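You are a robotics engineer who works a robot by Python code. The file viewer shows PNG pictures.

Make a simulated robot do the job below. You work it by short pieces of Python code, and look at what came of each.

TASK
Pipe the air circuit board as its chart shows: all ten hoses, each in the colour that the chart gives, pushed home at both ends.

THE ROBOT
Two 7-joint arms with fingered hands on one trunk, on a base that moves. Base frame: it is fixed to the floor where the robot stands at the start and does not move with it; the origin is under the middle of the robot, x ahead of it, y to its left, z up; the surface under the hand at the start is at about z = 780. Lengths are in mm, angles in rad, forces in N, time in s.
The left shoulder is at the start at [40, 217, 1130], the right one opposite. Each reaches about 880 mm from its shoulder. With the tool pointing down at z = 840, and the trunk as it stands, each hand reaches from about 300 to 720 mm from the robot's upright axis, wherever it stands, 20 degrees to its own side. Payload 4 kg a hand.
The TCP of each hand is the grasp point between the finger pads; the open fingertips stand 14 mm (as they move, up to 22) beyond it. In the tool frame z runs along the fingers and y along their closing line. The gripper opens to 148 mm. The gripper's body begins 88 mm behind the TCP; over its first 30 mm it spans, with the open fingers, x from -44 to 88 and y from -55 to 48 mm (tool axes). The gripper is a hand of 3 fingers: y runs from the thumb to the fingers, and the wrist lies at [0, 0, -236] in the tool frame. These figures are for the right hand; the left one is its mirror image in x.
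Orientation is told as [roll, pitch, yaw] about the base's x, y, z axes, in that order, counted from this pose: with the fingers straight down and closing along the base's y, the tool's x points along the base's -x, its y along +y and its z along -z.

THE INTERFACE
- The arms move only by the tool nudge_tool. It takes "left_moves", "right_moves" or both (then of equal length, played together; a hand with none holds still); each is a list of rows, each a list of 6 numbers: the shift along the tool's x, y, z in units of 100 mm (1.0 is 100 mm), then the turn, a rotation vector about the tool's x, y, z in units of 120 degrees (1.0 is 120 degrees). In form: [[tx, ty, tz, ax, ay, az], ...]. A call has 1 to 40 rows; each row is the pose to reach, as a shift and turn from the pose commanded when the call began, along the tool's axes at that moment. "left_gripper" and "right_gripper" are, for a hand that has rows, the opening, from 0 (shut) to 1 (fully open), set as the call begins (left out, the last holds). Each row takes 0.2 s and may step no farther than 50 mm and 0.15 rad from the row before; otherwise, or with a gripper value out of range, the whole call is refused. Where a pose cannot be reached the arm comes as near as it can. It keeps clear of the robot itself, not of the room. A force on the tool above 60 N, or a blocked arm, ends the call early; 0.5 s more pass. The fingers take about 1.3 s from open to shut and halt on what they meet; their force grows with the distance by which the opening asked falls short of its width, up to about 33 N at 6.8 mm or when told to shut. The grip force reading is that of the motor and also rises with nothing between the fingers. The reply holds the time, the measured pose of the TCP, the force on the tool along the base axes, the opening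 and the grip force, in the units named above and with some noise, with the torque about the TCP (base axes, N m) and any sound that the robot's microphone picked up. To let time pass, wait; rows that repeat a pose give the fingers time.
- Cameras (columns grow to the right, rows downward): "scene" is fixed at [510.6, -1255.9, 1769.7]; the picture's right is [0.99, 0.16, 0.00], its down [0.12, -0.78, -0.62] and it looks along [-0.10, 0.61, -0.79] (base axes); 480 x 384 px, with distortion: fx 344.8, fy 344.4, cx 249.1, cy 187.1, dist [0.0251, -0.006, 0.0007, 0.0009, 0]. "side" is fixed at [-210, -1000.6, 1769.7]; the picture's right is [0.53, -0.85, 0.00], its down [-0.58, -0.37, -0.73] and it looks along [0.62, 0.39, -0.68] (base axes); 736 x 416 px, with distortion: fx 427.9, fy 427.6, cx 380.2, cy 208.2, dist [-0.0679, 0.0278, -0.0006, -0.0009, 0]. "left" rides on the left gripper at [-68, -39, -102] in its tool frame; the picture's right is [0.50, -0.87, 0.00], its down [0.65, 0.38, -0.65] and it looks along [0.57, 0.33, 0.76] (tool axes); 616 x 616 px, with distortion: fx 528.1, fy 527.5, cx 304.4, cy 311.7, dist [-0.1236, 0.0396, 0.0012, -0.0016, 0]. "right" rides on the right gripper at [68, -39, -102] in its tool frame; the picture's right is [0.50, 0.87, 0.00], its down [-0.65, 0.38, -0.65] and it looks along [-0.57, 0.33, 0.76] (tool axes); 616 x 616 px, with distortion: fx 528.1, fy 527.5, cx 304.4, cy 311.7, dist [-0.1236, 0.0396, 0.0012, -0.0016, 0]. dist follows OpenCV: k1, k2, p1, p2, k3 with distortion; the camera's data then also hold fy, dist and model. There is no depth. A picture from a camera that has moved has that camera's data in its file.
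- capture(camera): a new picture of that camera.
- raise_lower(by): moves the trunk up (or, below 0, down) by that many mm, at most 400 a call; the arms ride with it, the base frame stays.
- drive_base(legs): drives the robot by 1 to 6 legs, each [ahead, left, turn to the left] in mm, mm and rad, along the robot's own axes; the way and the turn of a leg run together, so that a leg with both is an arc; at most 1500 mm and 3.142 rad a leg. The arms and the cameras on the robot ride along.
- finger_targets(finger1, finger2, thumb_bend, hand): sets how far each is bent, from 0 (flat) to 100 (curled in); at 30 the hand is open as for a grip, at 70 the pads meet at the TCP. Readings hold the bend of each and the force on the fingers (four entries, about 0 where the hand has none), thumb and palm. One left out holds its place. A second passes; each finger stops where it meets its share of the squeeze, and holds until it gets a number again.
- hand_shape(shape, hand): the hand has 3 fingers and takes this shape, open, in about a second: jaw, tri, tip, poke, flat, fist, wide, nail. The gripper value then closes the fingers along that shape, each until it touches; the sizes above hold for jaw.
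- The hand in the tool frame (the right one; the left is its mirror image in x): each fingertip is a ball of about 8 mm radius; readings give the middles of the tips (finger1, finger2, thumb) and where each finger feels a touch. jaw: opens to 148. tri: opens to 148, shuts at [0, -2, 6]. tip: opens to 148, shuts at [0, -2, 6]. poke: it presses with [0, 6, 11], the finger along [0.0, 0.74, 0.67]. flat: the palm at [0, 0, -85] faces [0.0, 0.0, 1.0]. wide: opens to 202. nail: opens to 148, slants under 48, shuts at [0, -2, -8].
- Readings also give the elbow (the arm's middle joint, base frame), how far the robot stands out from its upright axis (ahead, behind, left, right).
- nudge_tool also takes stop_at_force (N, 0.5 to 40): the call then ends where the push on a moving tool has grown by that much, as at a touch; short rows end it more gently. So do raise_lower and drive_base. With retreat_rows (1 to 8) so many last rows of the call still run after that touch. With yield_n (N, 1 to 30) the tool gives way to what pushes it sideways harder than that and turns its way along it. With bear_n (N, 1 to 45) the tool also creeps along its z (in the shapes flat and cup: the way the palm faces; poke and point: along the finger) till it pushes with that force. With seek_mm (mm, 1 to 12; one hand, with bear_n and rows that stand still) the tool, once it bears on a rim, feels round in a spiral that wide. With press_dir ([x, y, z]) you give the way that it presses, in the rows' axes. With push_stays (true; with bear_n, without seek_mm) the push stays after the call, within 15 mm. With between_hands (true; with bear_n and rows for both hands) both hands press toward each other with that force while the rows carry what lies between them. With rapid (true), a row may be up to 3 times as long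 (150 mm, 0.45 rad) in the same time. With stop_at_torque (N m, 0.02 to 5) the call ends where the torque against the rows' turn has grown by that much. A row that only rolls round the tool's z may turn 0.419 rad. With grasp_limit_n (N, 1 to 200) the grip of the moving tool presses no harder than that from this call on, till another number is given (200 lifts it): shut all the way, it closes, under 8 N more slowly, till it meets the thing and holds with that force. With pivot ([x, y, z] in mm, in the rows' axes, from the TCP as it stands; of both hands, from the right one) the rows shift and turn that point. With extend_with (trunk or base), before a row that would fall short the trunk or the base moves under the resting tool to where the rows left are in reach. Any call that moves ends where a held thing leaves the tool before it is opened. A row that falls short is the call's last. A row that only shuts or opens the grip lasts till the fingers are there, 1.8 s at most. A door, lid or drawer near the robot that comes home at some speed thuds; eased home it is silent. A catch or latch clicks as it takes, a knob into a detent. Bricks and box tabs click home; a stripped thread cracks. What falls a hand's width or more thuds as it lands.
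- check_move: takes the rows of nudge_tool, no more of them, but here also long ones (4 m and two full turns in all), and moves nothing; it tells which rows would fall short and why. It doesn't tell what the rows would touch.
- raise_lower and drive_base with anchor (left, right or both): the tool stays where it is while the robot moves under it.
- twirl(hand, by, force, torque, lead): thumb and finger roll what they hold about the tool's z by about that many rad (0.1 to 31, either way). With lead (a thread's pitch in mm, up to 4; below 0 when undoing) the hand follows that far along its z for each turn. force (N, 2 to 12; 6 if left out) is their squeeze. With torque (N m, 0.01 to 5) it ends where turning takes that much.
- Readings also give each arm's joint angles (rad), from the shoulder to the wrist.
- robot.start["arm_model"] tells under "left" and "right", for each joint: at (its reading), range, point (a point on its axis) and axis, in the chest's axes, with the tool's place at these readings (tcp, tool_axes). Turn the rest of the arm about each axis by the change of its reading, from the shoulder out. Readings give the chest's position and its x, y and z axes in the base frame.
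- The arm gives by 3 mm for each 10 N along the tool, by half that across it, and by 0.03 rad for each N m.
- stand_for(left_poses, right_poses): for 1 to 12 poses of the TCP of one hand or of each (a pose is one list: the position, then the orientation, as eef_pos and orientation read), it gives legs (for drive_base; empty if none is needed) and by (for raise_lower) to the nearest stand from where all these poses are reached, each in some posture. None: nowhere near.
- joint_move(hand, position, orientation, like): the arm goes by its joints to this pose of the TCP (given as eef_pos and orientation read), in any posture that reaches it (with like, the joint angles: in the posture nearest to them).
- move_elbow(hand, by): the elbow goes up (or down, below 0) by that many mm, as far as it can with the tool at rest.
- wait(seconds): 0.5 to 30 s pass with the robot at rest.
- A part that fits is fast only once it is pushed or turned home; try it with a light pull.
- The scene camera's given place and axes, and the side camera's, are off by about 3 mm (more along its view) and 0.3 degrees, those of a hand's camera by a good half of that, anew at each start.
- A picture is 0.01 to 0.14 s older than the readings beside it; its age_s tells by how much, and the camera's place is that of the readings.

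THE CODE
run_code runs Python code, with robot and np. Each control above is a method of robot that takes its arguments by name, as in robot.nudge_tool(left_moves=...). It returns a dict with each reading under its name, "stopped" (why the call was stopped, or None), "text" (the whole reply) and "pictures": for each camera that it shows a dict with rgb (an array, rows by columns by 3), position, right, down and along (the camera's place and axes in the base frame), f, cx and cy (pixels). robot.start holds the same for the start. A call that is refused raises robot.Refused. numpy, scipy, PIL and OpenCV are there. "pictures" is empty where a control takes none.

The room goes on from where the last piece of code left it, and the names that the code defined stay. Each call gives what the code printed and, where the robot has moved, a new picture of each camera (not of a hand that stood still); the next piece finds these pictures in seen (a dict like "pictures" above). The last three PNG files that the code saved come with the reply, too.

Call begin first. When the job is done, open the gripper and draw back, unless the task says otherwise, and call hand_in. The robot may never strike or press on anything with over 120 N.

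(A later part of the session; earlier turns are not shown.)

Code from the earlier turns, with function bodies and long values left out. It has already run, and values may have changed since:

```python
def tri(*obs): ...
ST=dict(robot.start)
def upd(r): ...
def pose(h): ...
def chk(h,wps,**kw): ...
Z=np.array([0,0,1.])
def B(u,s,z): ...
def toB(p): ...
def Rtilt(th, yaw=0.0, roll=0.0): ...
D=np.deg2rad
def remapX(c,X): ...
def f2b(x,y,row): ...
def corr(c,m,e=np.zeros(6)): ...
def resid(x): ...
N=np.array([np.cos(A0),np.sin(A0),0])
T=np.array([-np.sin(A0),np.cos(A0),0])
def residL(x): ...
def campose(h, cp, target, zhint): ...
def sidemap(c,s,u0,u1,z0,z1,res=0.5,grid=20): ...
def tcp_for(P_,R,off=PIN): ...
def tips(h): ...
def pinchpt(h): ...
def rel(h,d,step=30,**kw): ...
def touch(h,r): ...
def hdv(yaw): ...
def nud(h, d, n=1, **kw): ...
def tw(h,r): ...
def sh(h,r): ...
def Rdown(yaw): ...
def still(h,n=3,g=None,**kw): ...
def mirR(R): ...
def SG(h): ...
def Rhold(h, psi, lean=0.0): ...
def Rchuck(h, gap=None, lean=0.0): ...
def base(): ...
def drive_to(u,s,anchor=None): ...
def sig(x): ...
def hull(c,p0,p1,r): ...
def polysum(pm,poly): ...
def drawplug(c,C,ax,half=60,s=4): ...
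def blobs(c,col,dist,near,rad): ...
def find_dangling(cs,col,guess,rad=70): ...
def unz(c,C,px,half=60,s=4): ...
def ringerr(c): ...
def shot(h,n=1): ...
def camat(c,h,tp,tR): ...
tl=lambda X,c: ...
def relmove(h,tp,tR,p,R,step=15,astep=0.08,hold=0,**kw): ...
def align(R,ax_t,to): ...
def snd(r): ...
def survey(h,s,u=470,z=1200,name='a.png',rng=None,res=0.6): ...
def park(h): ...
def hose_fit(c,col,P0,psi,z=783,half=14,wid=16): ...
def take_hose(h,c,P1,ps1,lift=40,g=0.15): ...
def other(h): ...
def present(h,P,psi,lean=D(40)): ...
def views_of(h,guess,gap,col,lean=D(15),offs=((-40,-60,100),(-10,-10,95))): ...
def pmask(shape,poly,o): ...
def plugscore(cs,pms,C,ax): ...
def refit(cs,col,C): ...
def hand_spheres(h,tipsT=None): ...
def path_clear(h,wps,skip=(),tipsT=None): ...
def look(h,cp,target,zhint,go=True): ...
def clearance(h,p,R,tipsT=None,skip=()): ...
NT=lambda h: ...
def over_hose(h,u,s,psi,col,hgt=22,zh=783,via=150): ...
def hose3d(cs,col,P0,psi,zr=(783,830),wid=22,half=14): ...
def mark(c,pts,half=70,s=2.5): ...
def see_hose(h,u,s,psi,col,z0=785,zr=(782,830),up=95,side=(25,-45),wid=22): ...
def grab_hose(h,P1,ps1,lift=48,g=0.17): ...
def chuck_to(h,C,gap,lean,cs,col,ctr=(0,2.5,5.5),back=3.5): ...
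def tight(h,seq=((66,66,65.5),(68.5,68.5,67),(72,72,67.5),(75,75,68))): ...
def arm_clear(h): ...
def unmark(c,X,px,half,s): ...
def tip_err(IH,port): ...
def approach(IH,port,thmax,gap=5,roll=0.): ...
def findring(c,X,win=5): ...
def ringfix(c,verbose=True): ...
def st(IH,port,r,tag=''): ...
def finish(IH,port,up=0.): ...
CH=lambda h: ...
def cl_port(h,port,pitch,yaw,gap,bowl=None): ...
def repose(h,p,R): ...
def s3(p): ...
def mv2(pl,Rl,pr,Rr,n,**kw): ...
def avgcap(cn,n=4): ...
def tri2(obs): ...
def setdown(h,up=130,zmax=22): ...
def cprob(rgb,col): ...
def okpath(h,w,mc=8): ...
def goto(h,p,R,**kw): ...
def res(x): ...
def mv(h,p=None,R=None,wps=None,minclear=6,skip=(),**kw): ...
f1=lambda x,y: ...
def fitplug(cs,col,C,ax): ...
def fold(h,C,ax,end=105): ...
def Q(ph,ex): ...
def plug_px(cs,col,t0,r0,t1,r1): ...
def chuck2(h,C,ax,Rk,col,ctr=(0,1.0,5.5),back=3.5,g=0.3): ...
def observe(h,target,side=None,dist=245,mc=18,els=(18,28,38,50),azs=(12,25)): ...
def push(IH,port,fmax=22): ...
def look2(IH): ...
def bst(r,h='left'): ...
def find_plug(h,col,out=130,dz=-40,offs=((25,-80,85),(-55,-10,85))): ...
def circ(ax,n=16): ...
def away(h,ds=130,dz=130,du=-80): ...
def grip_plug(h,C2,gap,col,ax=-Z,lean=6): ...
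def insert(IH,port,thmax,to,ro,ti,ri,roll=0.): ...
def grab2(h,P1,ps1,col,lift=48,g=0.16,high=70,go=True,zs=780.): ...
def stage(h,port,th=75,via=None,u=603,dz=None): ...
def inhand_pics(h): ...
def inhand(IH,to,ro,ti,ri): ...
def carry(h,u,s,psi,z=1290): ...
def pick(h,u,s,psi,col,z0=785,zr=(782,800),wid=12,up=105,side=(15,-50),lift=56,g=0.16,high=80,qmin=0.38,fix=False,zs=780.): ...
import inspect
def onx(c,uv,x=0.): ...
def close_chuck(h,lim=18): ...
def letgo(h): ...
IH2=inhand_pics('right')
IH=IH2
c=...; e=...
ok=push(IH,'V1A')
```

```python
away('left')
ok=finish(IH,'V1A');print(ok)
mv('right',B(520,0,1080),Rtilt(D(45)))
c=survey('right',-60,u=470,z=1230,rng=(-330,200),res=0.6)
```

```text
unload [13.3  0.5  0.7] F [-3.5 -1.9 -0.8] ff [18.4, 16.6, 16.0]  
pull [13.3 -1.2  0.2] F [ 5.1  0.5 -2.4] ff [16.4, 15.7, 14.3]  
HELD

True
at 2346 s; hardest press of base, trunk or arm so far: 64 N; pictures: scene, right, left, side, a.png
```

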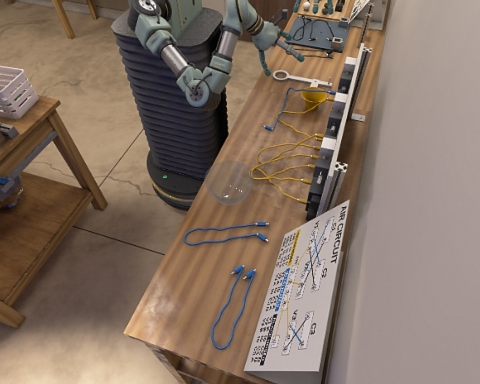

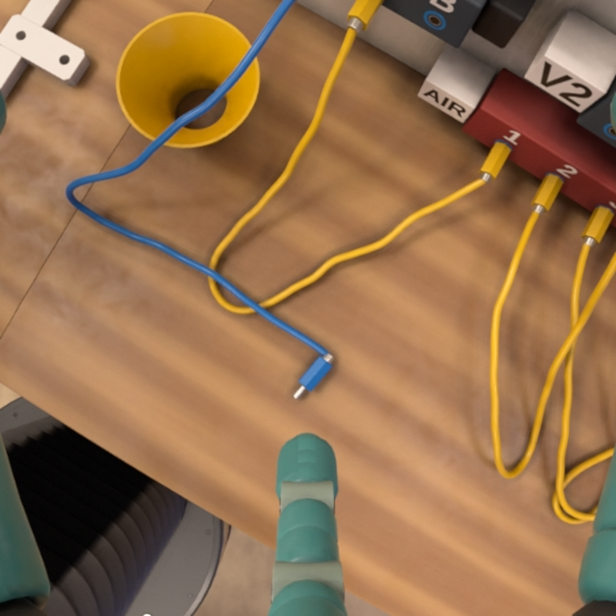

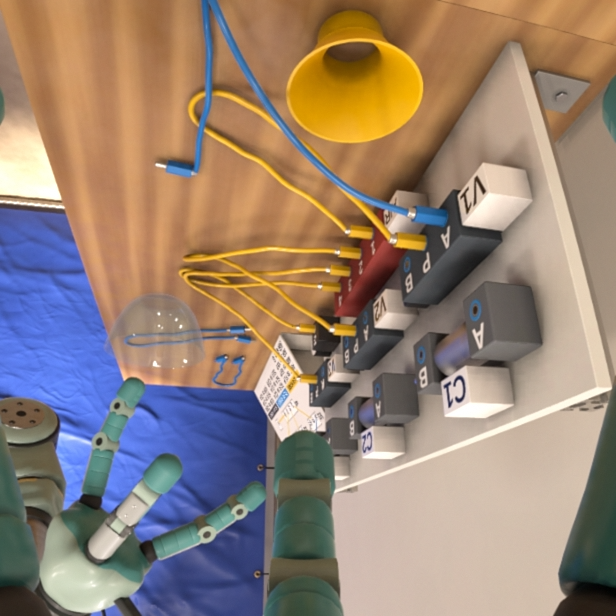

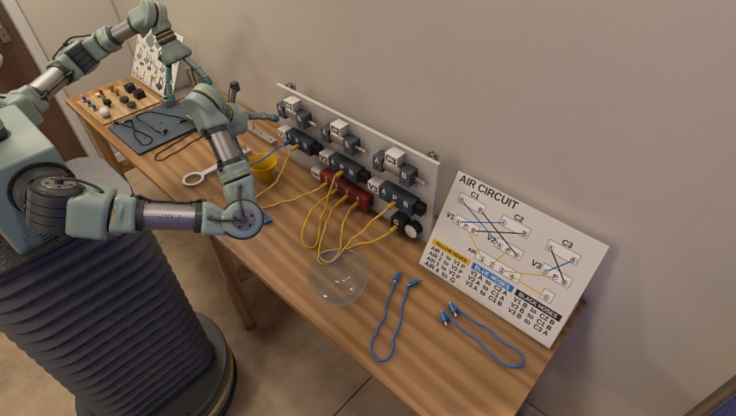

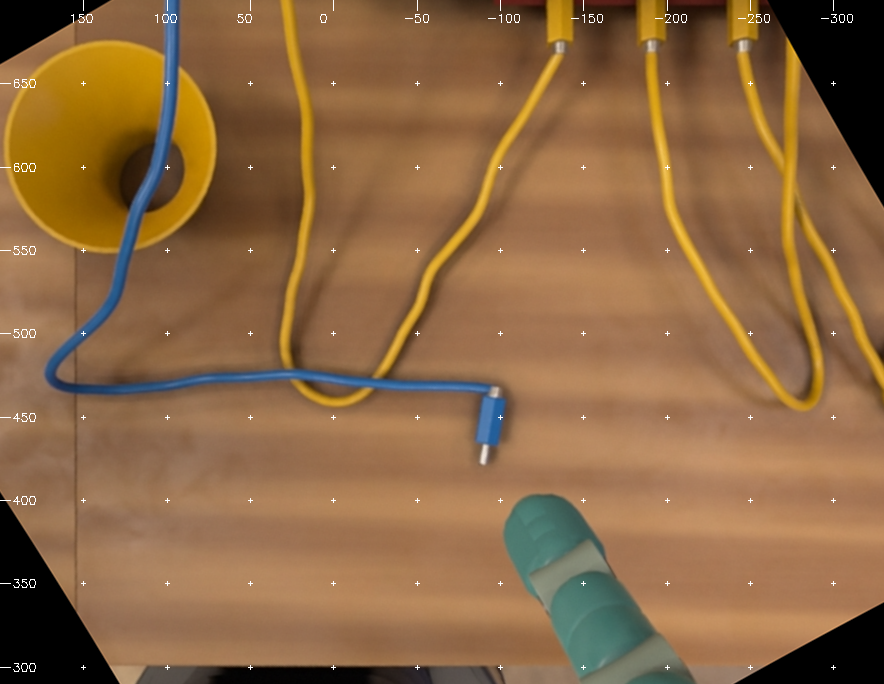

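```python
mv('right',B(430,-300,1100),Rchuck('right',D(100),D(15)))
ok=pick('left',471,60,-87,'b',z0=788,zr=(782,812),wid=10,up=125,lift=56)
print(ok)
```

```text
hose [473.2  60.1 786.9] psi -88 pitch 1 q 0.57
fine [-0.4 -0.  -0. ] 0.88 
shut w 6.8 [73.0, 73.0, 62.0] z 780.2
lifted w 6.8 [73.0, 73.0, 62.0] None [] HELD
True
at 2374 s; hardest press of base, trunk or arm so far: 64 N; pictures: scene, right, left, side, a.png, b.png
```

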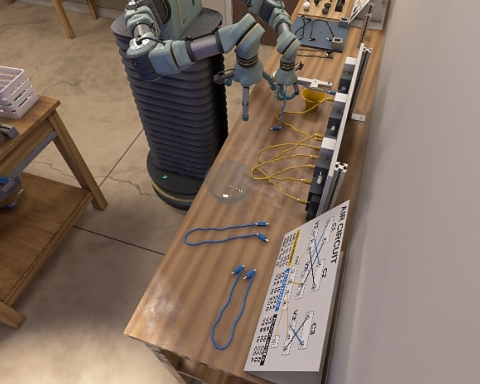

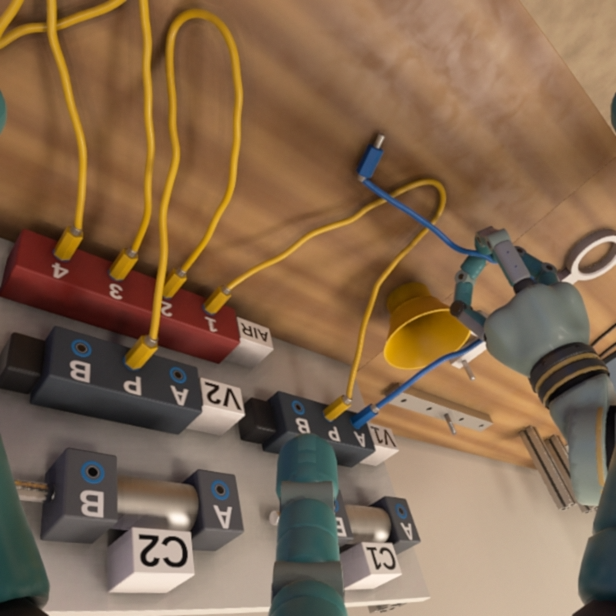

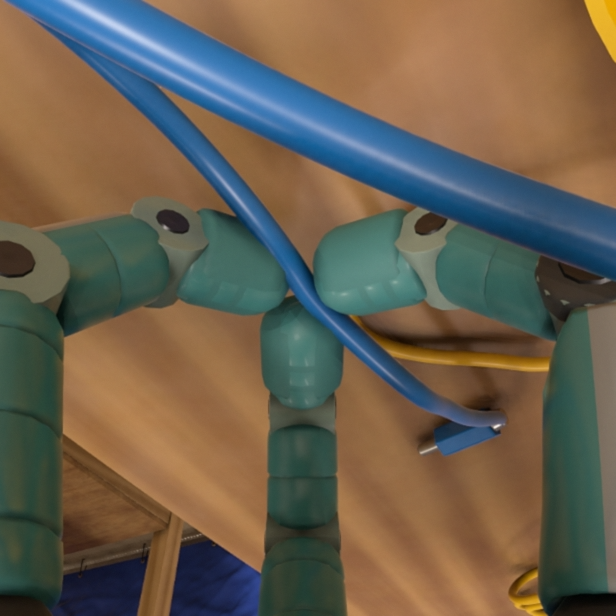

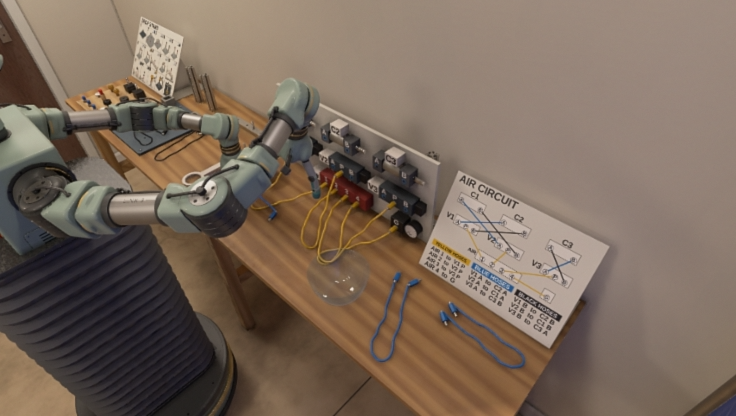

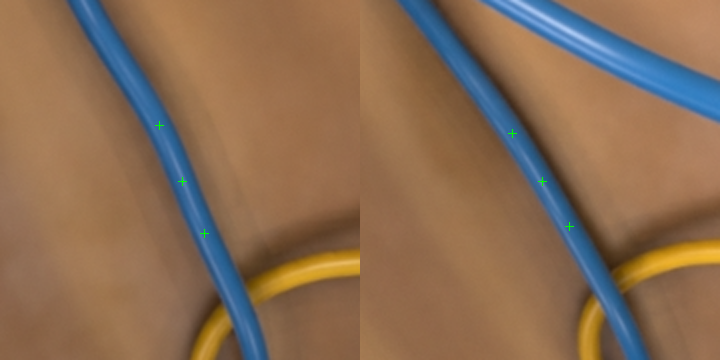

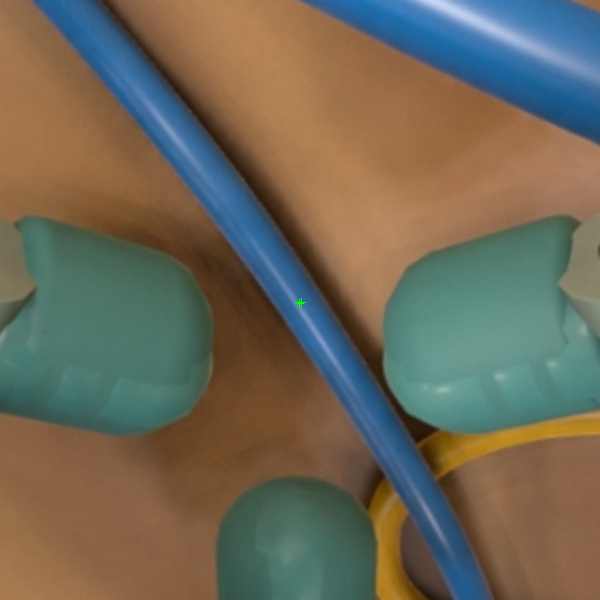

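```python
p,R=pose('left')
mv('left',p+120*Z-10*N,R,step=12)
present('left',B(470,-50,1010),D(-85))
print(ST['left_bend'])
cs,C,C2,ax,gap=find_plug('right','b',out=130,dz=-70)
```

```text
[73.0, 73.0, 62.0]
plug [ 521.7 -176.6  975. ] q 0.81
free fit [ 521.4 -176.8  975.5] [ 0.07   0.046 -0.997] 0.82 gap 111 out 138
at 2386 s; hardest press of base, trunk or arm so far: 64 N; pictures: scene, right, left, side, a.png
```

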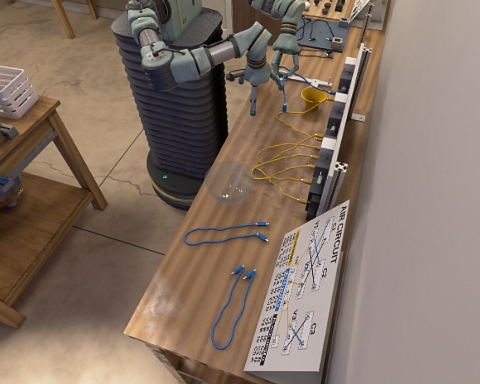

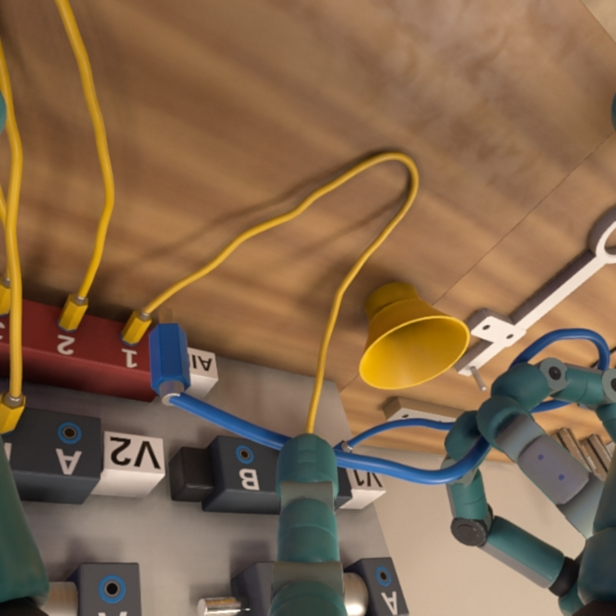

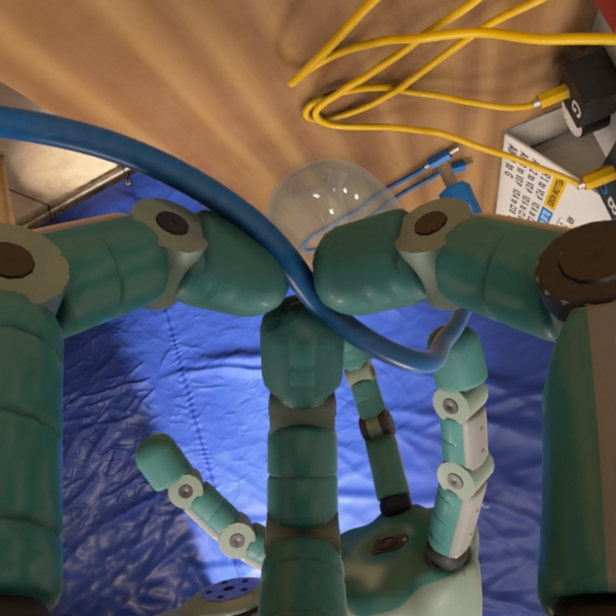

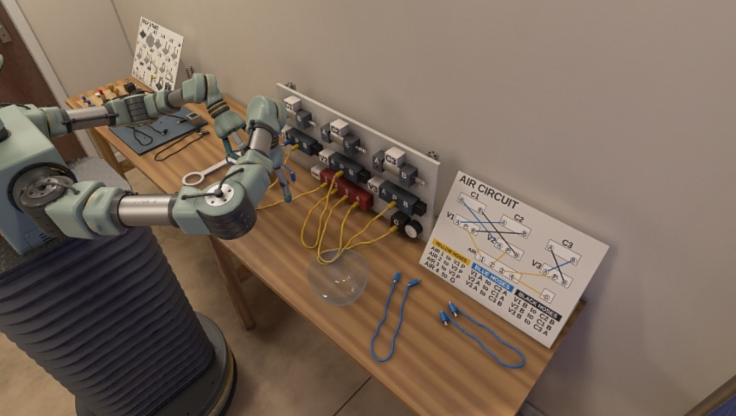

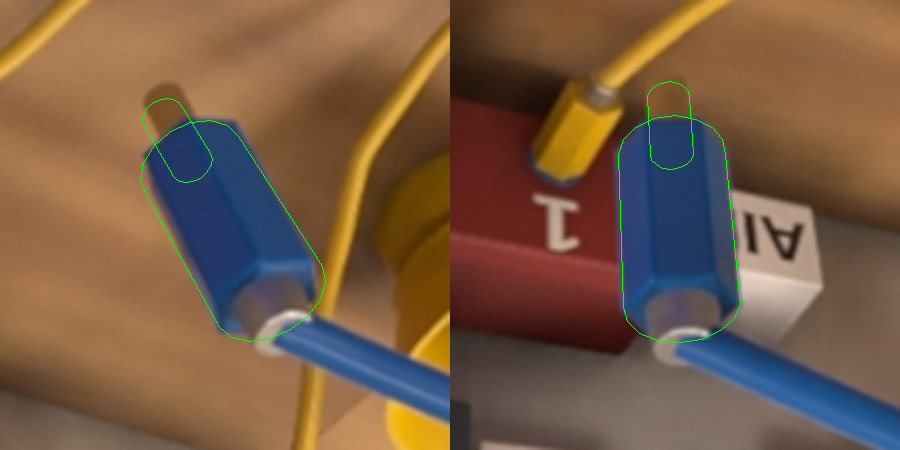

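```python
ok=grip_plug('right',C2,gap+D(6),'b',lean=6);print(ok,toB(pose('left')[0]))
```

```text
near shift [-0.9  0.2] 0.69
4 [3.6, 3.6, 0.1, 0.1, 3.1, 0.0] 10.7
[15.9, 15.6, 0.0, 0.0, 15.2, 0.0] [[10.3, 5.2, 5.2], [-9.9, 6.0, 7.0], [-0.4, -11.9, 5.4]] 9.9
held 10.0 [16.2, 16.3, 0.1, 0.0, 15.8, 0.0]
True [ 431.451   69.486 1071.9  ]
at 2404 s; hardest press of base, trunk or arm so far: 64 N; pictures: scene, right, left, side, c.png, b.png
```

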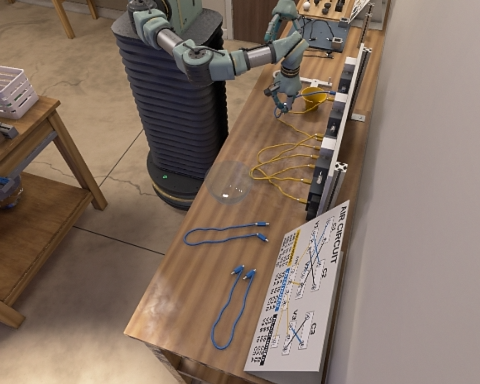

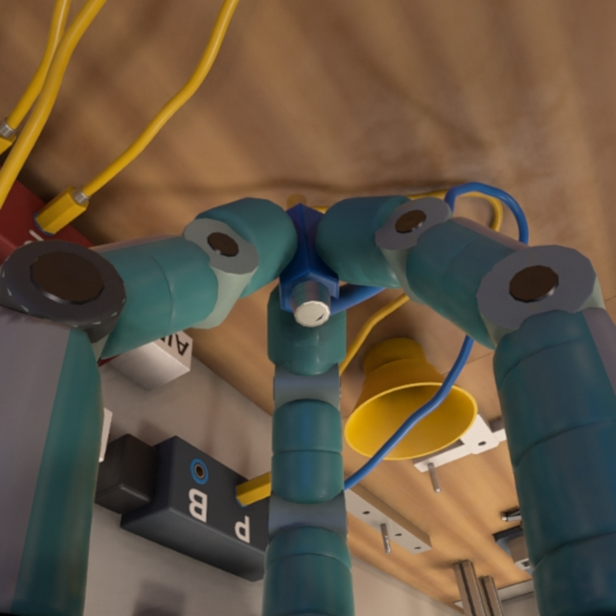

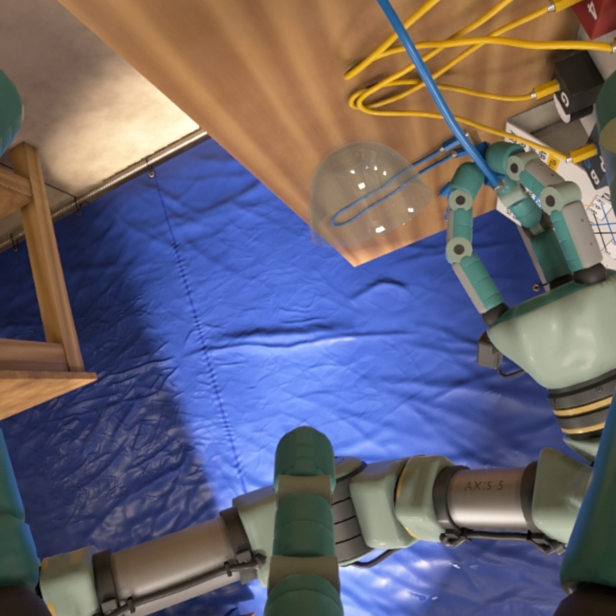

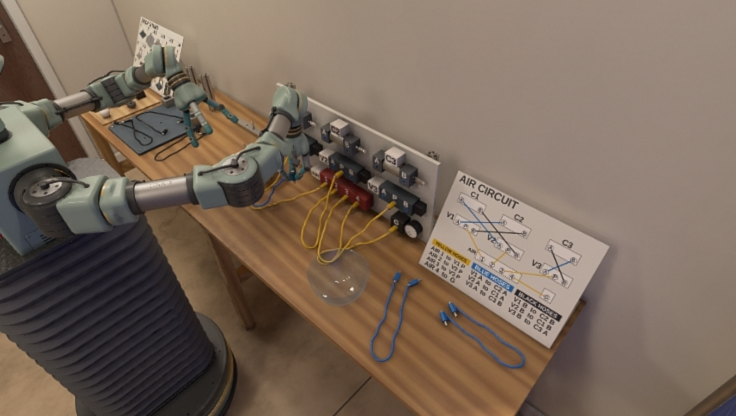

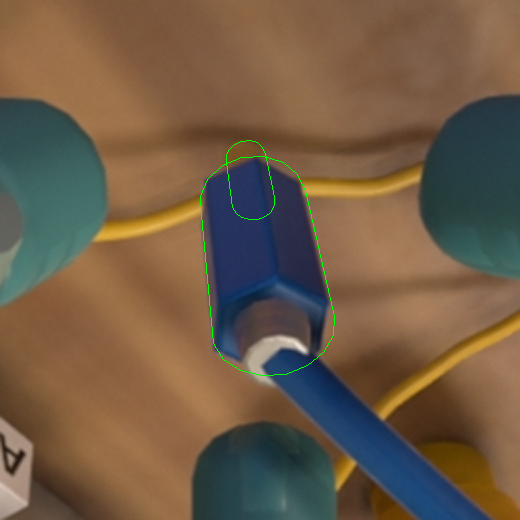

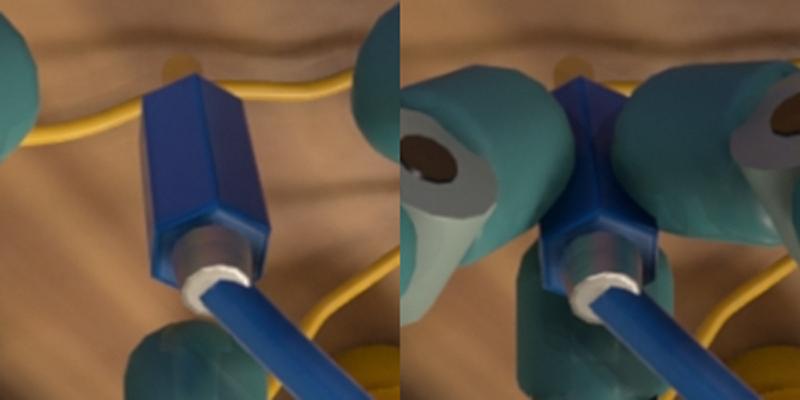

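```python
mv('left',B(420,280,1110),Rhold('left',D(-85),D(20)))
p,R=pose('right');mv('right',B(500,-170,1030),R)
drive_to(-62,-40,anchor='right')
stage('right','C2A',th=75)
observe('left',pose('right')[0]+10*N,els=(24,34,45))
IH=inhand_pics('right')
```

```text
base (array([-61.907, -39.509]), np.float64(0.0105458027728772)) None
wrist [ 374. -145. 1102.] elbow [ 285. -410. 1057.] {'table': 222, 'funnel': 316, 'bowl': 138, 'post1': 842, 'post2': 971, 'sock1': 762, 'sock2': 986} [1.145, 0.515, -1.279, 1.967, 0.503, -1.719, -1.292]
observer el 24 az 12 [ 589.  -38. 1081.]
wrist [ 570.   59. 1295.] elbow [ 337.  205. 1221.] {'table': 386, 'funnel': 352, 'bowl': 584, 'post1': 586, 'post2': 693, 'sock1': 545, 'sock2': 722} [1.628, 0.15, -1.213, 0.873, 2.225, -1.859, -1.091]
at 2424 s; hardest press of base, trunk or arm so far: 64 N; pictures: scene, right, left, side, a.png
```

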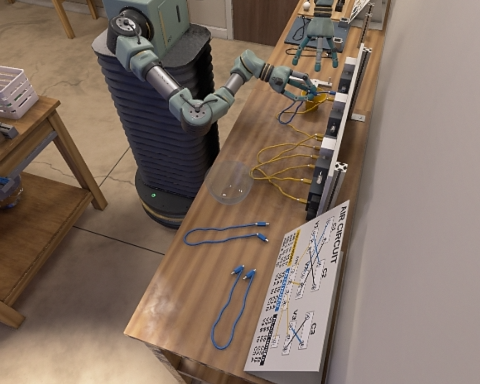

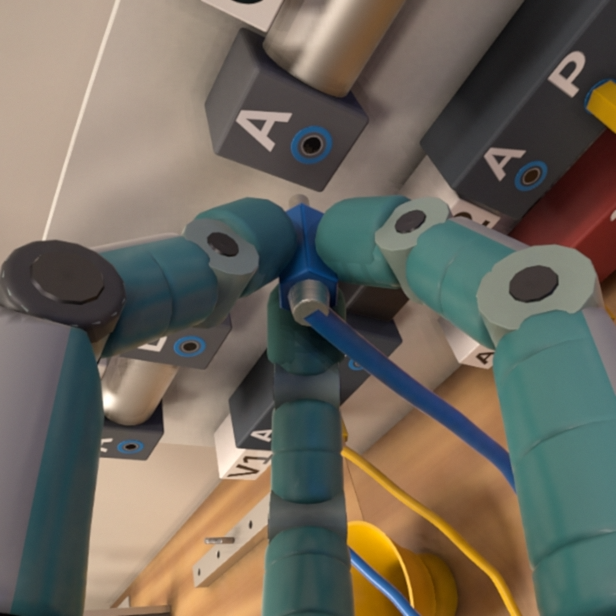

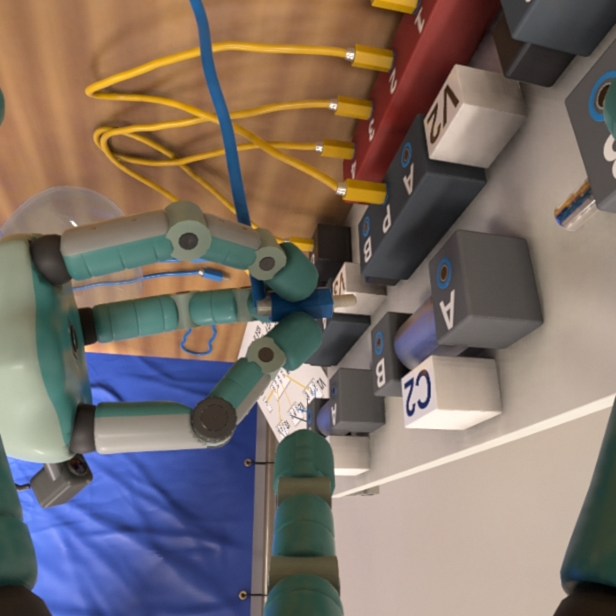

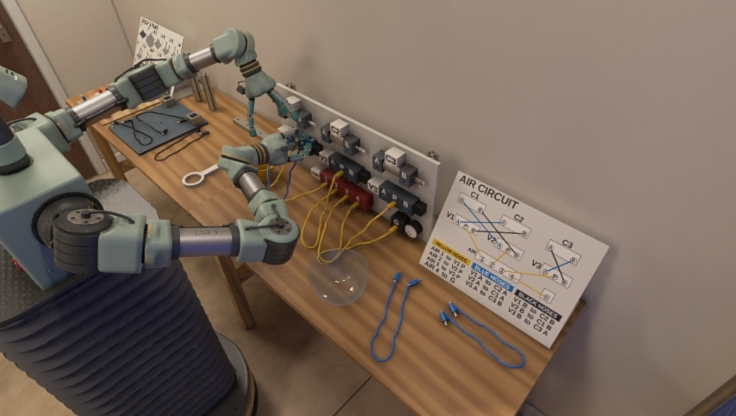

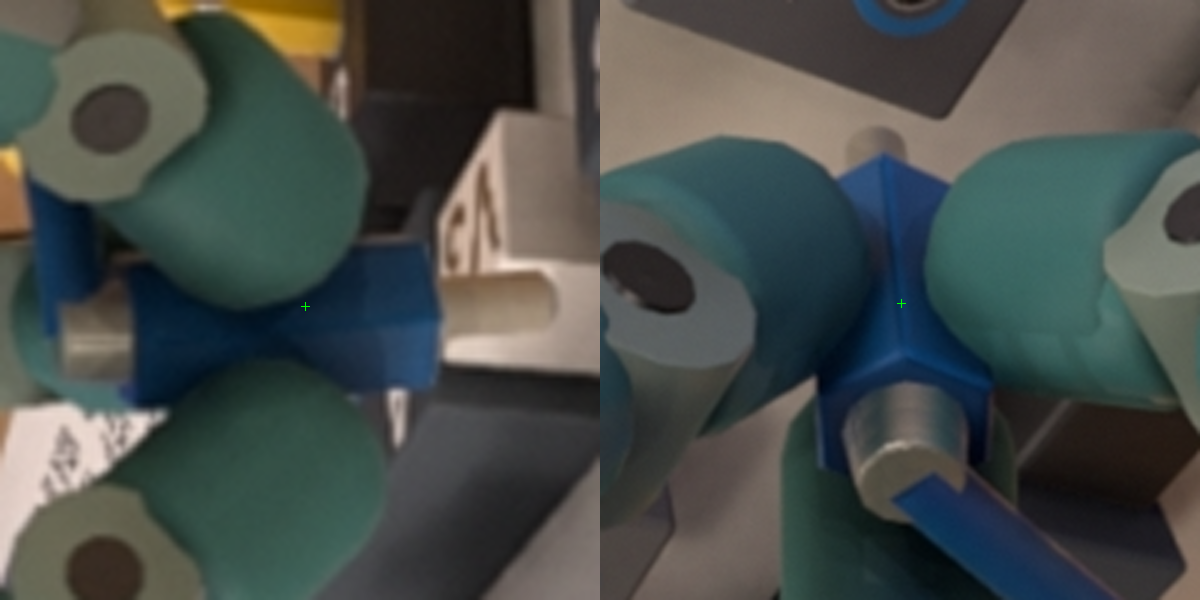

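```python
ok=insert(IH,'C2A',88,(552,302),(58,340),(877,151),(910,482));print(ok)
```

```text
left ['C2A', 'C2B', 'V2A'] shift [-0.1 -0.5  0.1] rms 0.22
  right ['C1A', 'C1B', 'C2A', 'V2A'] shift [0.  0.7 0.4] rms 0.17
tip [ 0.5 -3.1 35.8] rear [  0.4   0.5 -11.1] len 47.1 err 0.31 0.08 ax [ 0.    -0.077  0.997]
plug pitch down 0.0 clear ('board', 24.6) ('board', 7.6)
  right ['C1A', 'C1B', 'V1B', 'C2A', 'V2A'] shift [ 0.6  0.2 -0.3] rms 0.31
tip-port [-4.3  2.1 -0.8]
  right ['C1A', 'C1B', 'V1B'] shift [ 0.3  0.2 -0.2] rms 0.21
tip-port [-4.8 -0.7  0.9]
wrist [ 409. -146. 1034.] elbow [ 282. -398. 1041.] {'table': 206, 'funnel': 258, 'bowl': 125, 'post1': 823, 'post2': 955, 'sock1': 733, 'sock2': 963} [1.103, 0.482, -1.386, 1.752, 0.096, -1.463, -1.206]
enter [ 2.5 -0.3  1.5] F [-0.7 -0.8 -1.3] ff [16.8, 17.2, 15.8]  
push [ 2.4 -0.   0.7] F [-3.  -0.7 -1.3] ff [17.1, 17.6, 15.9]  
push [4.3 0.7 1.1] F [-2.8  0.3 -0.1] ff [17.4, 17.8, 16.1]  
push [ 5.9 -0.3  0.5] F [-4.   0.7 -0.8] ff [17.3, 17.9, 16.2]  
push [7.2 0.3 1.6] F [-6.9 -0.5 -1.3] ff [17.9, 18.2, 16.5]  
push [ 7.9  0.4 -0.2] F [-8.2 -0.5  0. ] ff [18.5, 18.7, 17.1]  
push [8.7 0.  1.4] F [-10.6  -0.1  -0.7] ff [19.4, 19.1, 17.7]  
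push [11.6 -0.2  0.1] F [-8.9  0.1 -0.6] ff [19.3, 19.3, 18.1] snap 
unload [12.7 -1.3 -0.1] F [-0.8  0.4 -0.9] ff [17.9, 18.2, 16.9]  
pull [11.2 -0.4  0.5] F [ 7.   0.9 -1. ] ff [16.2, 17.3, 15.9]  
HELD

True
at 2445 s; hardest press of base, trunk or arm so far: 64 N; pictures: scene, right, left, side, a.png
```

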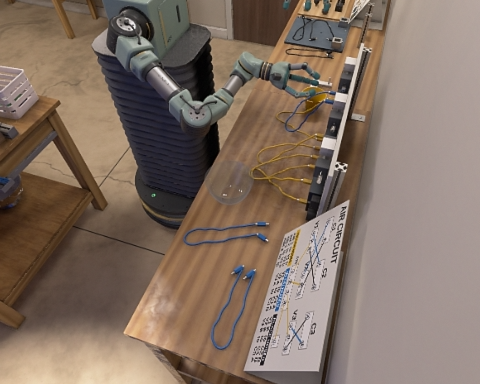

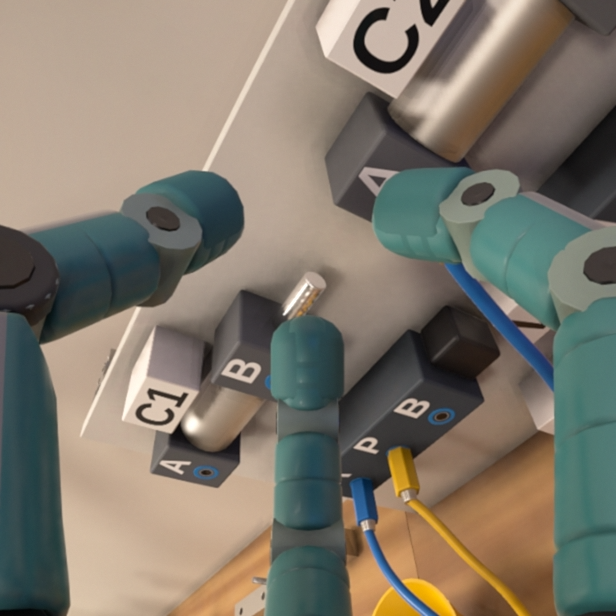

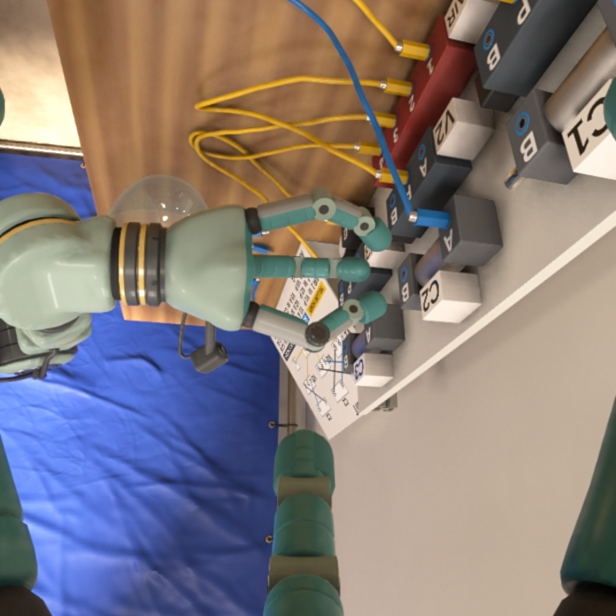

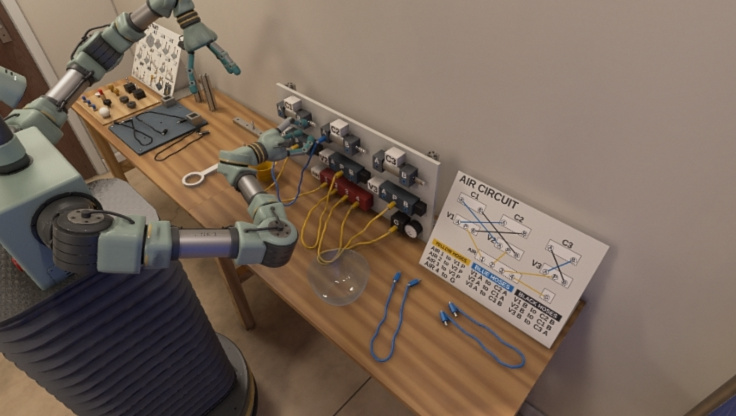

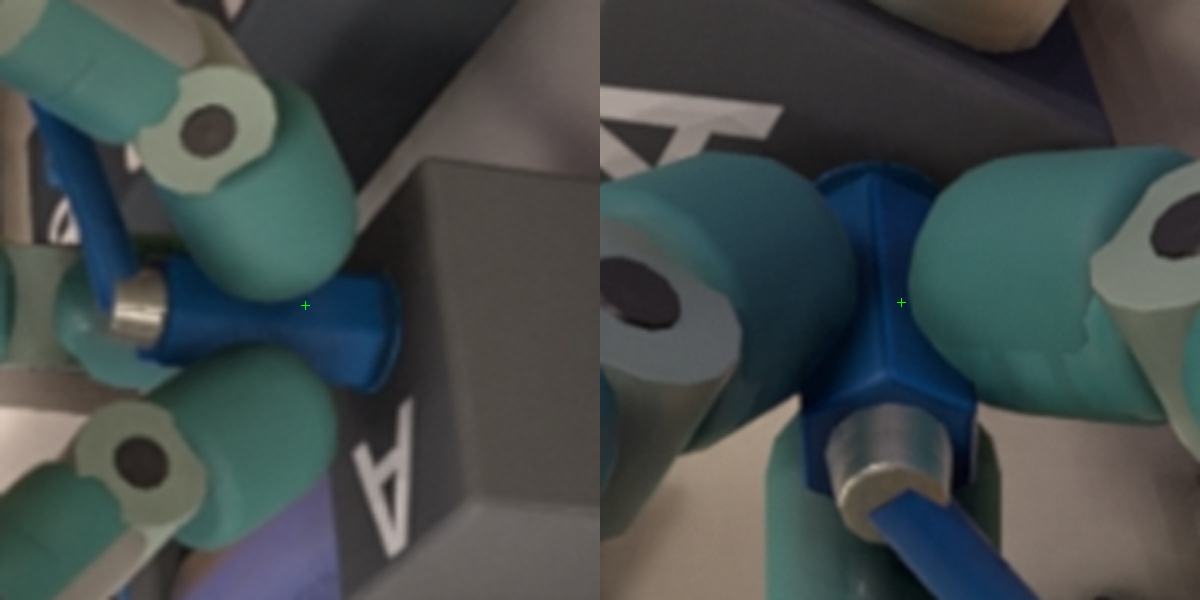

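```python
mv('right',B(500,-200,1110),Rtilt(D(45)))
goto('left',B(400,150,1120),Rhold('left',D(-60),D(15)))
goto('right',B(420,-260,1120),Rhold('right',D(30),D(0)))
drive_to(-62,-480)
c=survey('right',-700,u=470,z=1230,rng=(-1000,-380),res=0.6);arm_clear('right')
```

```text
base (array([ -63.777, -477.784]), np.float64(0.004545802772877194)) None
wrist [ 342. -776. 1273.] elbow [ 247. -902. 1043.] {'table': 208, 'funnel': 904, 'bowl': 356, 'post1': 1469, 'post2': 1603, 'sock1': 1404, 'sock2': 1634} [0.981, 0.618, -0.274, 2.103, 2.007, -2.416, -2.967]
at 2463 s; hardest press of base, trunk or arm so far: 64 N; pictures: scene, right, left, side, a.png
```

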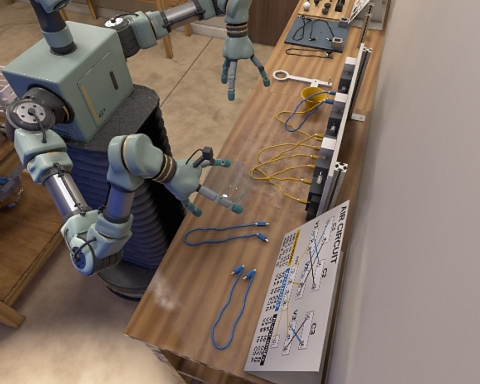

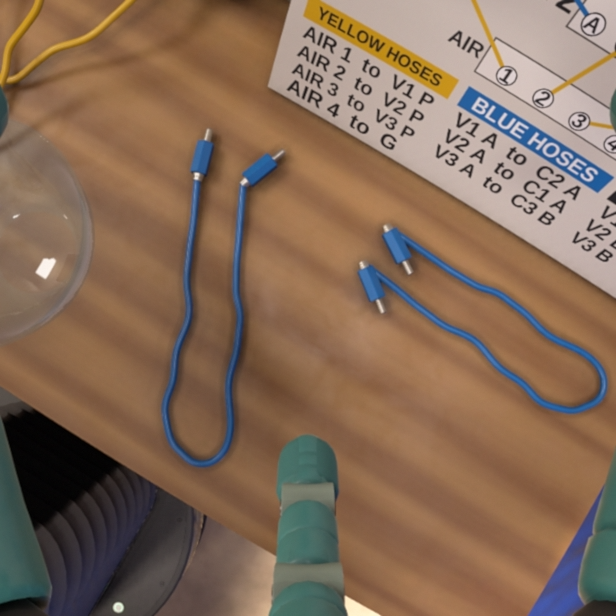

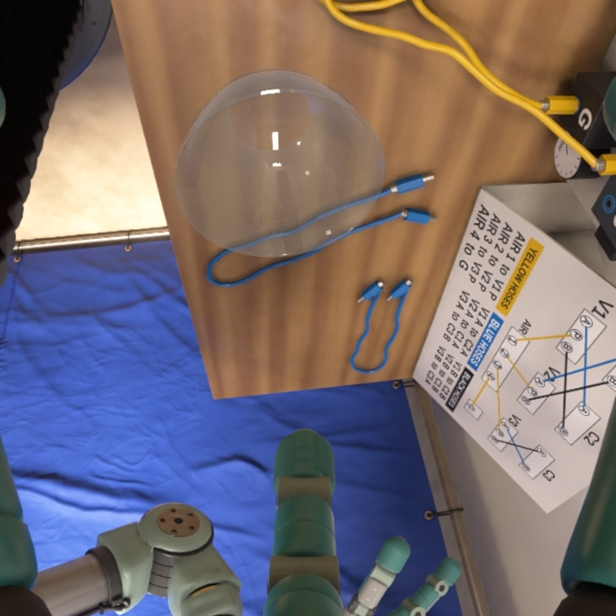

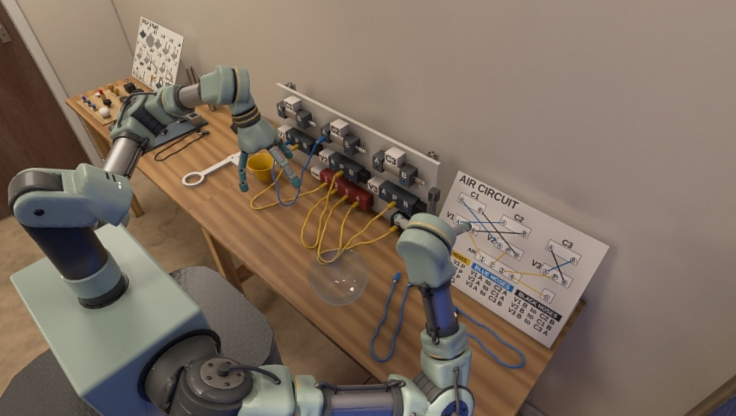

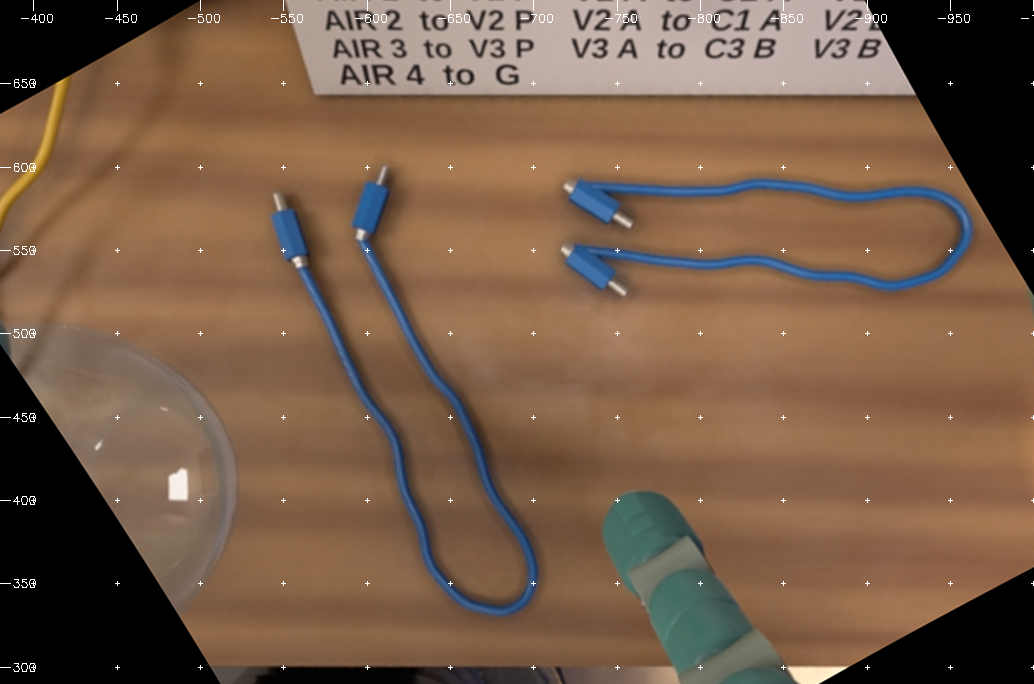

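```python
ok=pick('right',438,-662,18,'b',wid=10,up=115,lift=56,side=(-10,-70));print(ok);arm_clear('right')
```

```text
hose [ 438.  -662.   778.7] psi 22 pitch -3 q 0.57
fine [0. 0. 0.] 0.88 
shut w 2.5 [73.0, 73.0, 62.0] z 780.2
lifted w 2.1 [73.0, 74.0, 63.0] None [] HELD
True
wrist [ 437. -662. 1071.] elbow [ 271. -888. 1085.] {'table': 246, 'funnel': 707, 'bowl': 180, 'post1': 1311, 'post2': 1448, 'sock1': 1230, 'sock2': 1468} [1.187, 0.637, -1.384, 1.717, 1.862, -1.892, -0.298]
at 2488 s; hardest press of base, trunk or arm so far: 64 N; pictures: scene, right, side, a.png, b.png
```

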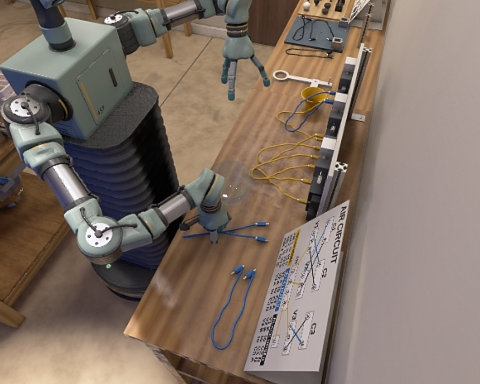

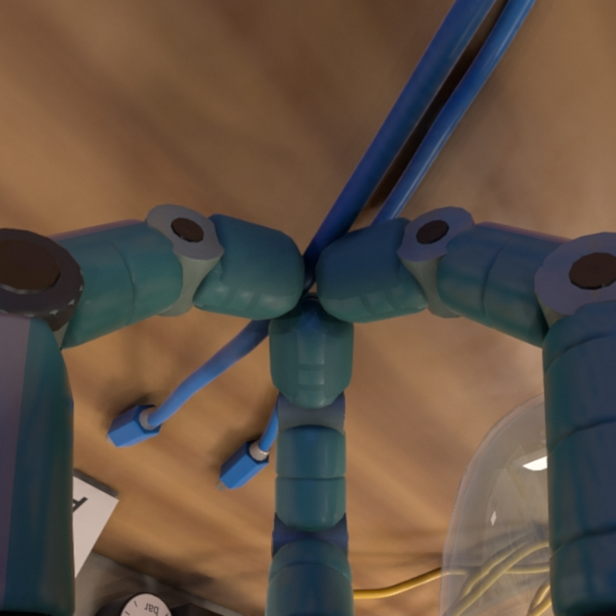

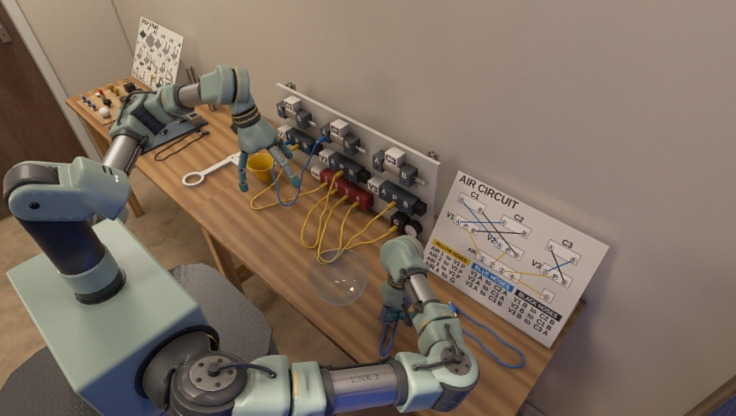

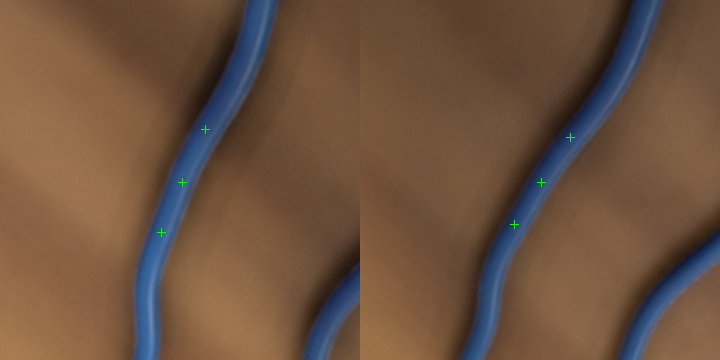

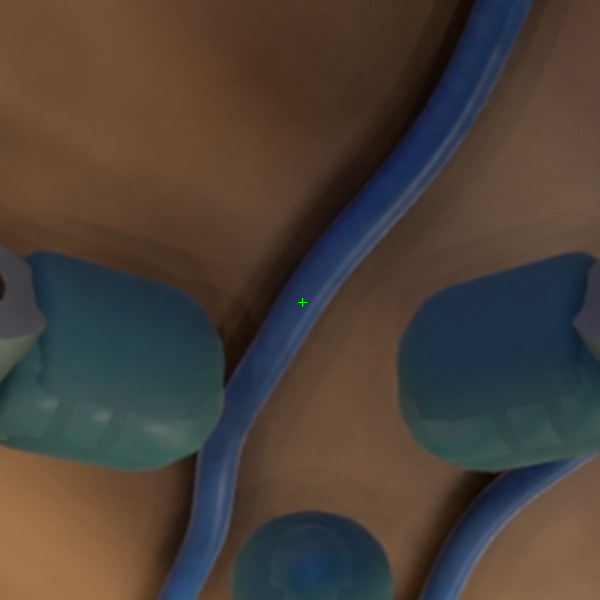

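```python
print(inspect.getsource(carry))
carry('right',470,-690,40,z=1290)
```

```text
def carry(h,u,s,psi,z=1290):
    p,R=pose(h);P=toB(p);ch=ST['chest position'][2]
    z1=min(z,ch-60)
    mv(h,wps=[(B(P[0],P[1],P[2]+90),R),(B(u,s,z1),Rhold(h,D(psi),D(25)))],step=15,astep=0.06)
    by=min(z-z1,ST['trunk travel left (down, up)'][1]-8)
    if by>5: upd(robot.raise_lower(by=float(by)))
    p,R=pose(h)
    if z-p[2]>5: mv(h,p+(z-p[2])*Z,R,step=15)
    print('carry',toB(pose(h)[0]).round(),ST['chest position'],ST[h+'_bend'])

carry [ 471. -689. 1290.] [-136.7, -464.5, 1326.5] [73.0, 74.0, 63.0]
at 2497 s; hardest press of base, trunk or arm so far: 64 N; pictures: scene, right, left, side
```

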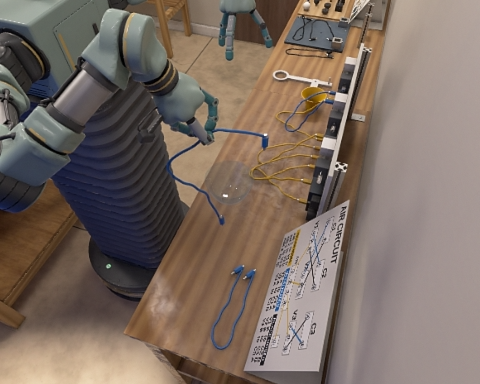

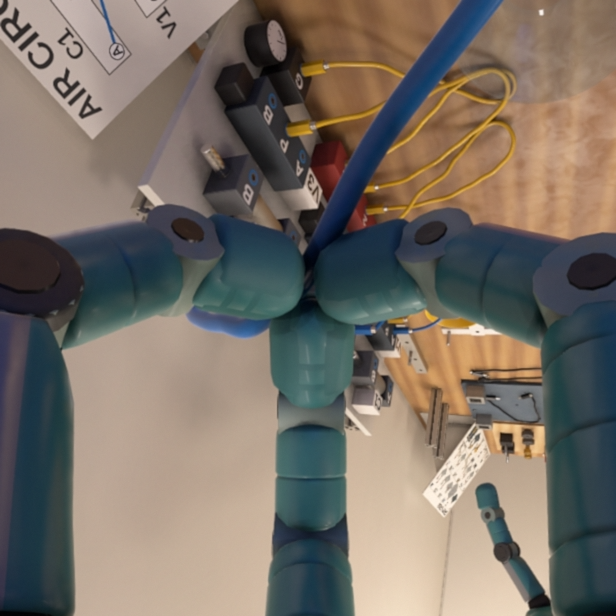

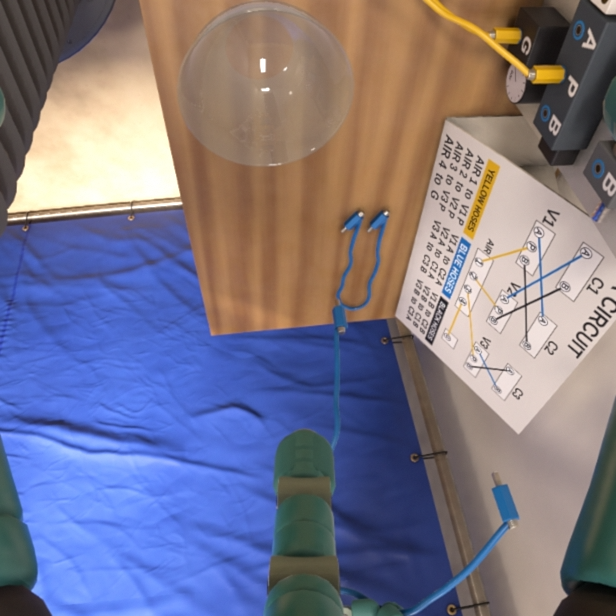

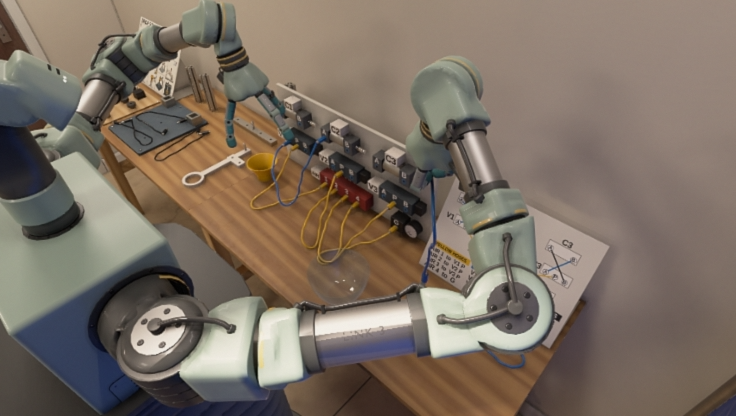

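```python
X,e=tri((seen['scene'],(222,224)),(shot('left'),(341,333)));print(toB(X),e)
X,e=tri((seen['scene'],(222,224)),(seen['side'],(424,284)));print(toB(X),e)
print(toB(pose('left')[0]))
```

```text
[ 487.332 -716.719  990.151] [2.43, 2.43]
[ 479.725 -694.842  954.847] [1.41, 1.41]
[ 398.185 -290.003 1249.4  ]
at 2499 s; hardest press of base, trunk or arm so far: 64 N; pictures: none, as the robot has not moved
```

```python
drive_to(-62,-230)
mv('left',B(400,260,1250),Rchuck('left',D(-100),D(15)))
w=[(B(410,-30,1290),Rhold('right',D(85),D(35)))]
print(chk('right',w)[:200],path_clear('right',w))
mv('right',wps=w,step=15,astep=0.06)
upd(robot.wait(seconds=1))
```

```text
base (array([ -65.165, -237.286]), np.float64(0.009545802772877199)) None
every row is in reach
right fingertips at the last pose, as now bent (base frame): [[393.0, -108.0, 1293.0], [397.0, -95.0, 1302.0], [410.0, -105.0, 1297.0]] ('hand', 224.6)
at 2514 s; hardest press of base, trunk or arm so far: 64 N; pictures: scene, right, left, side
```

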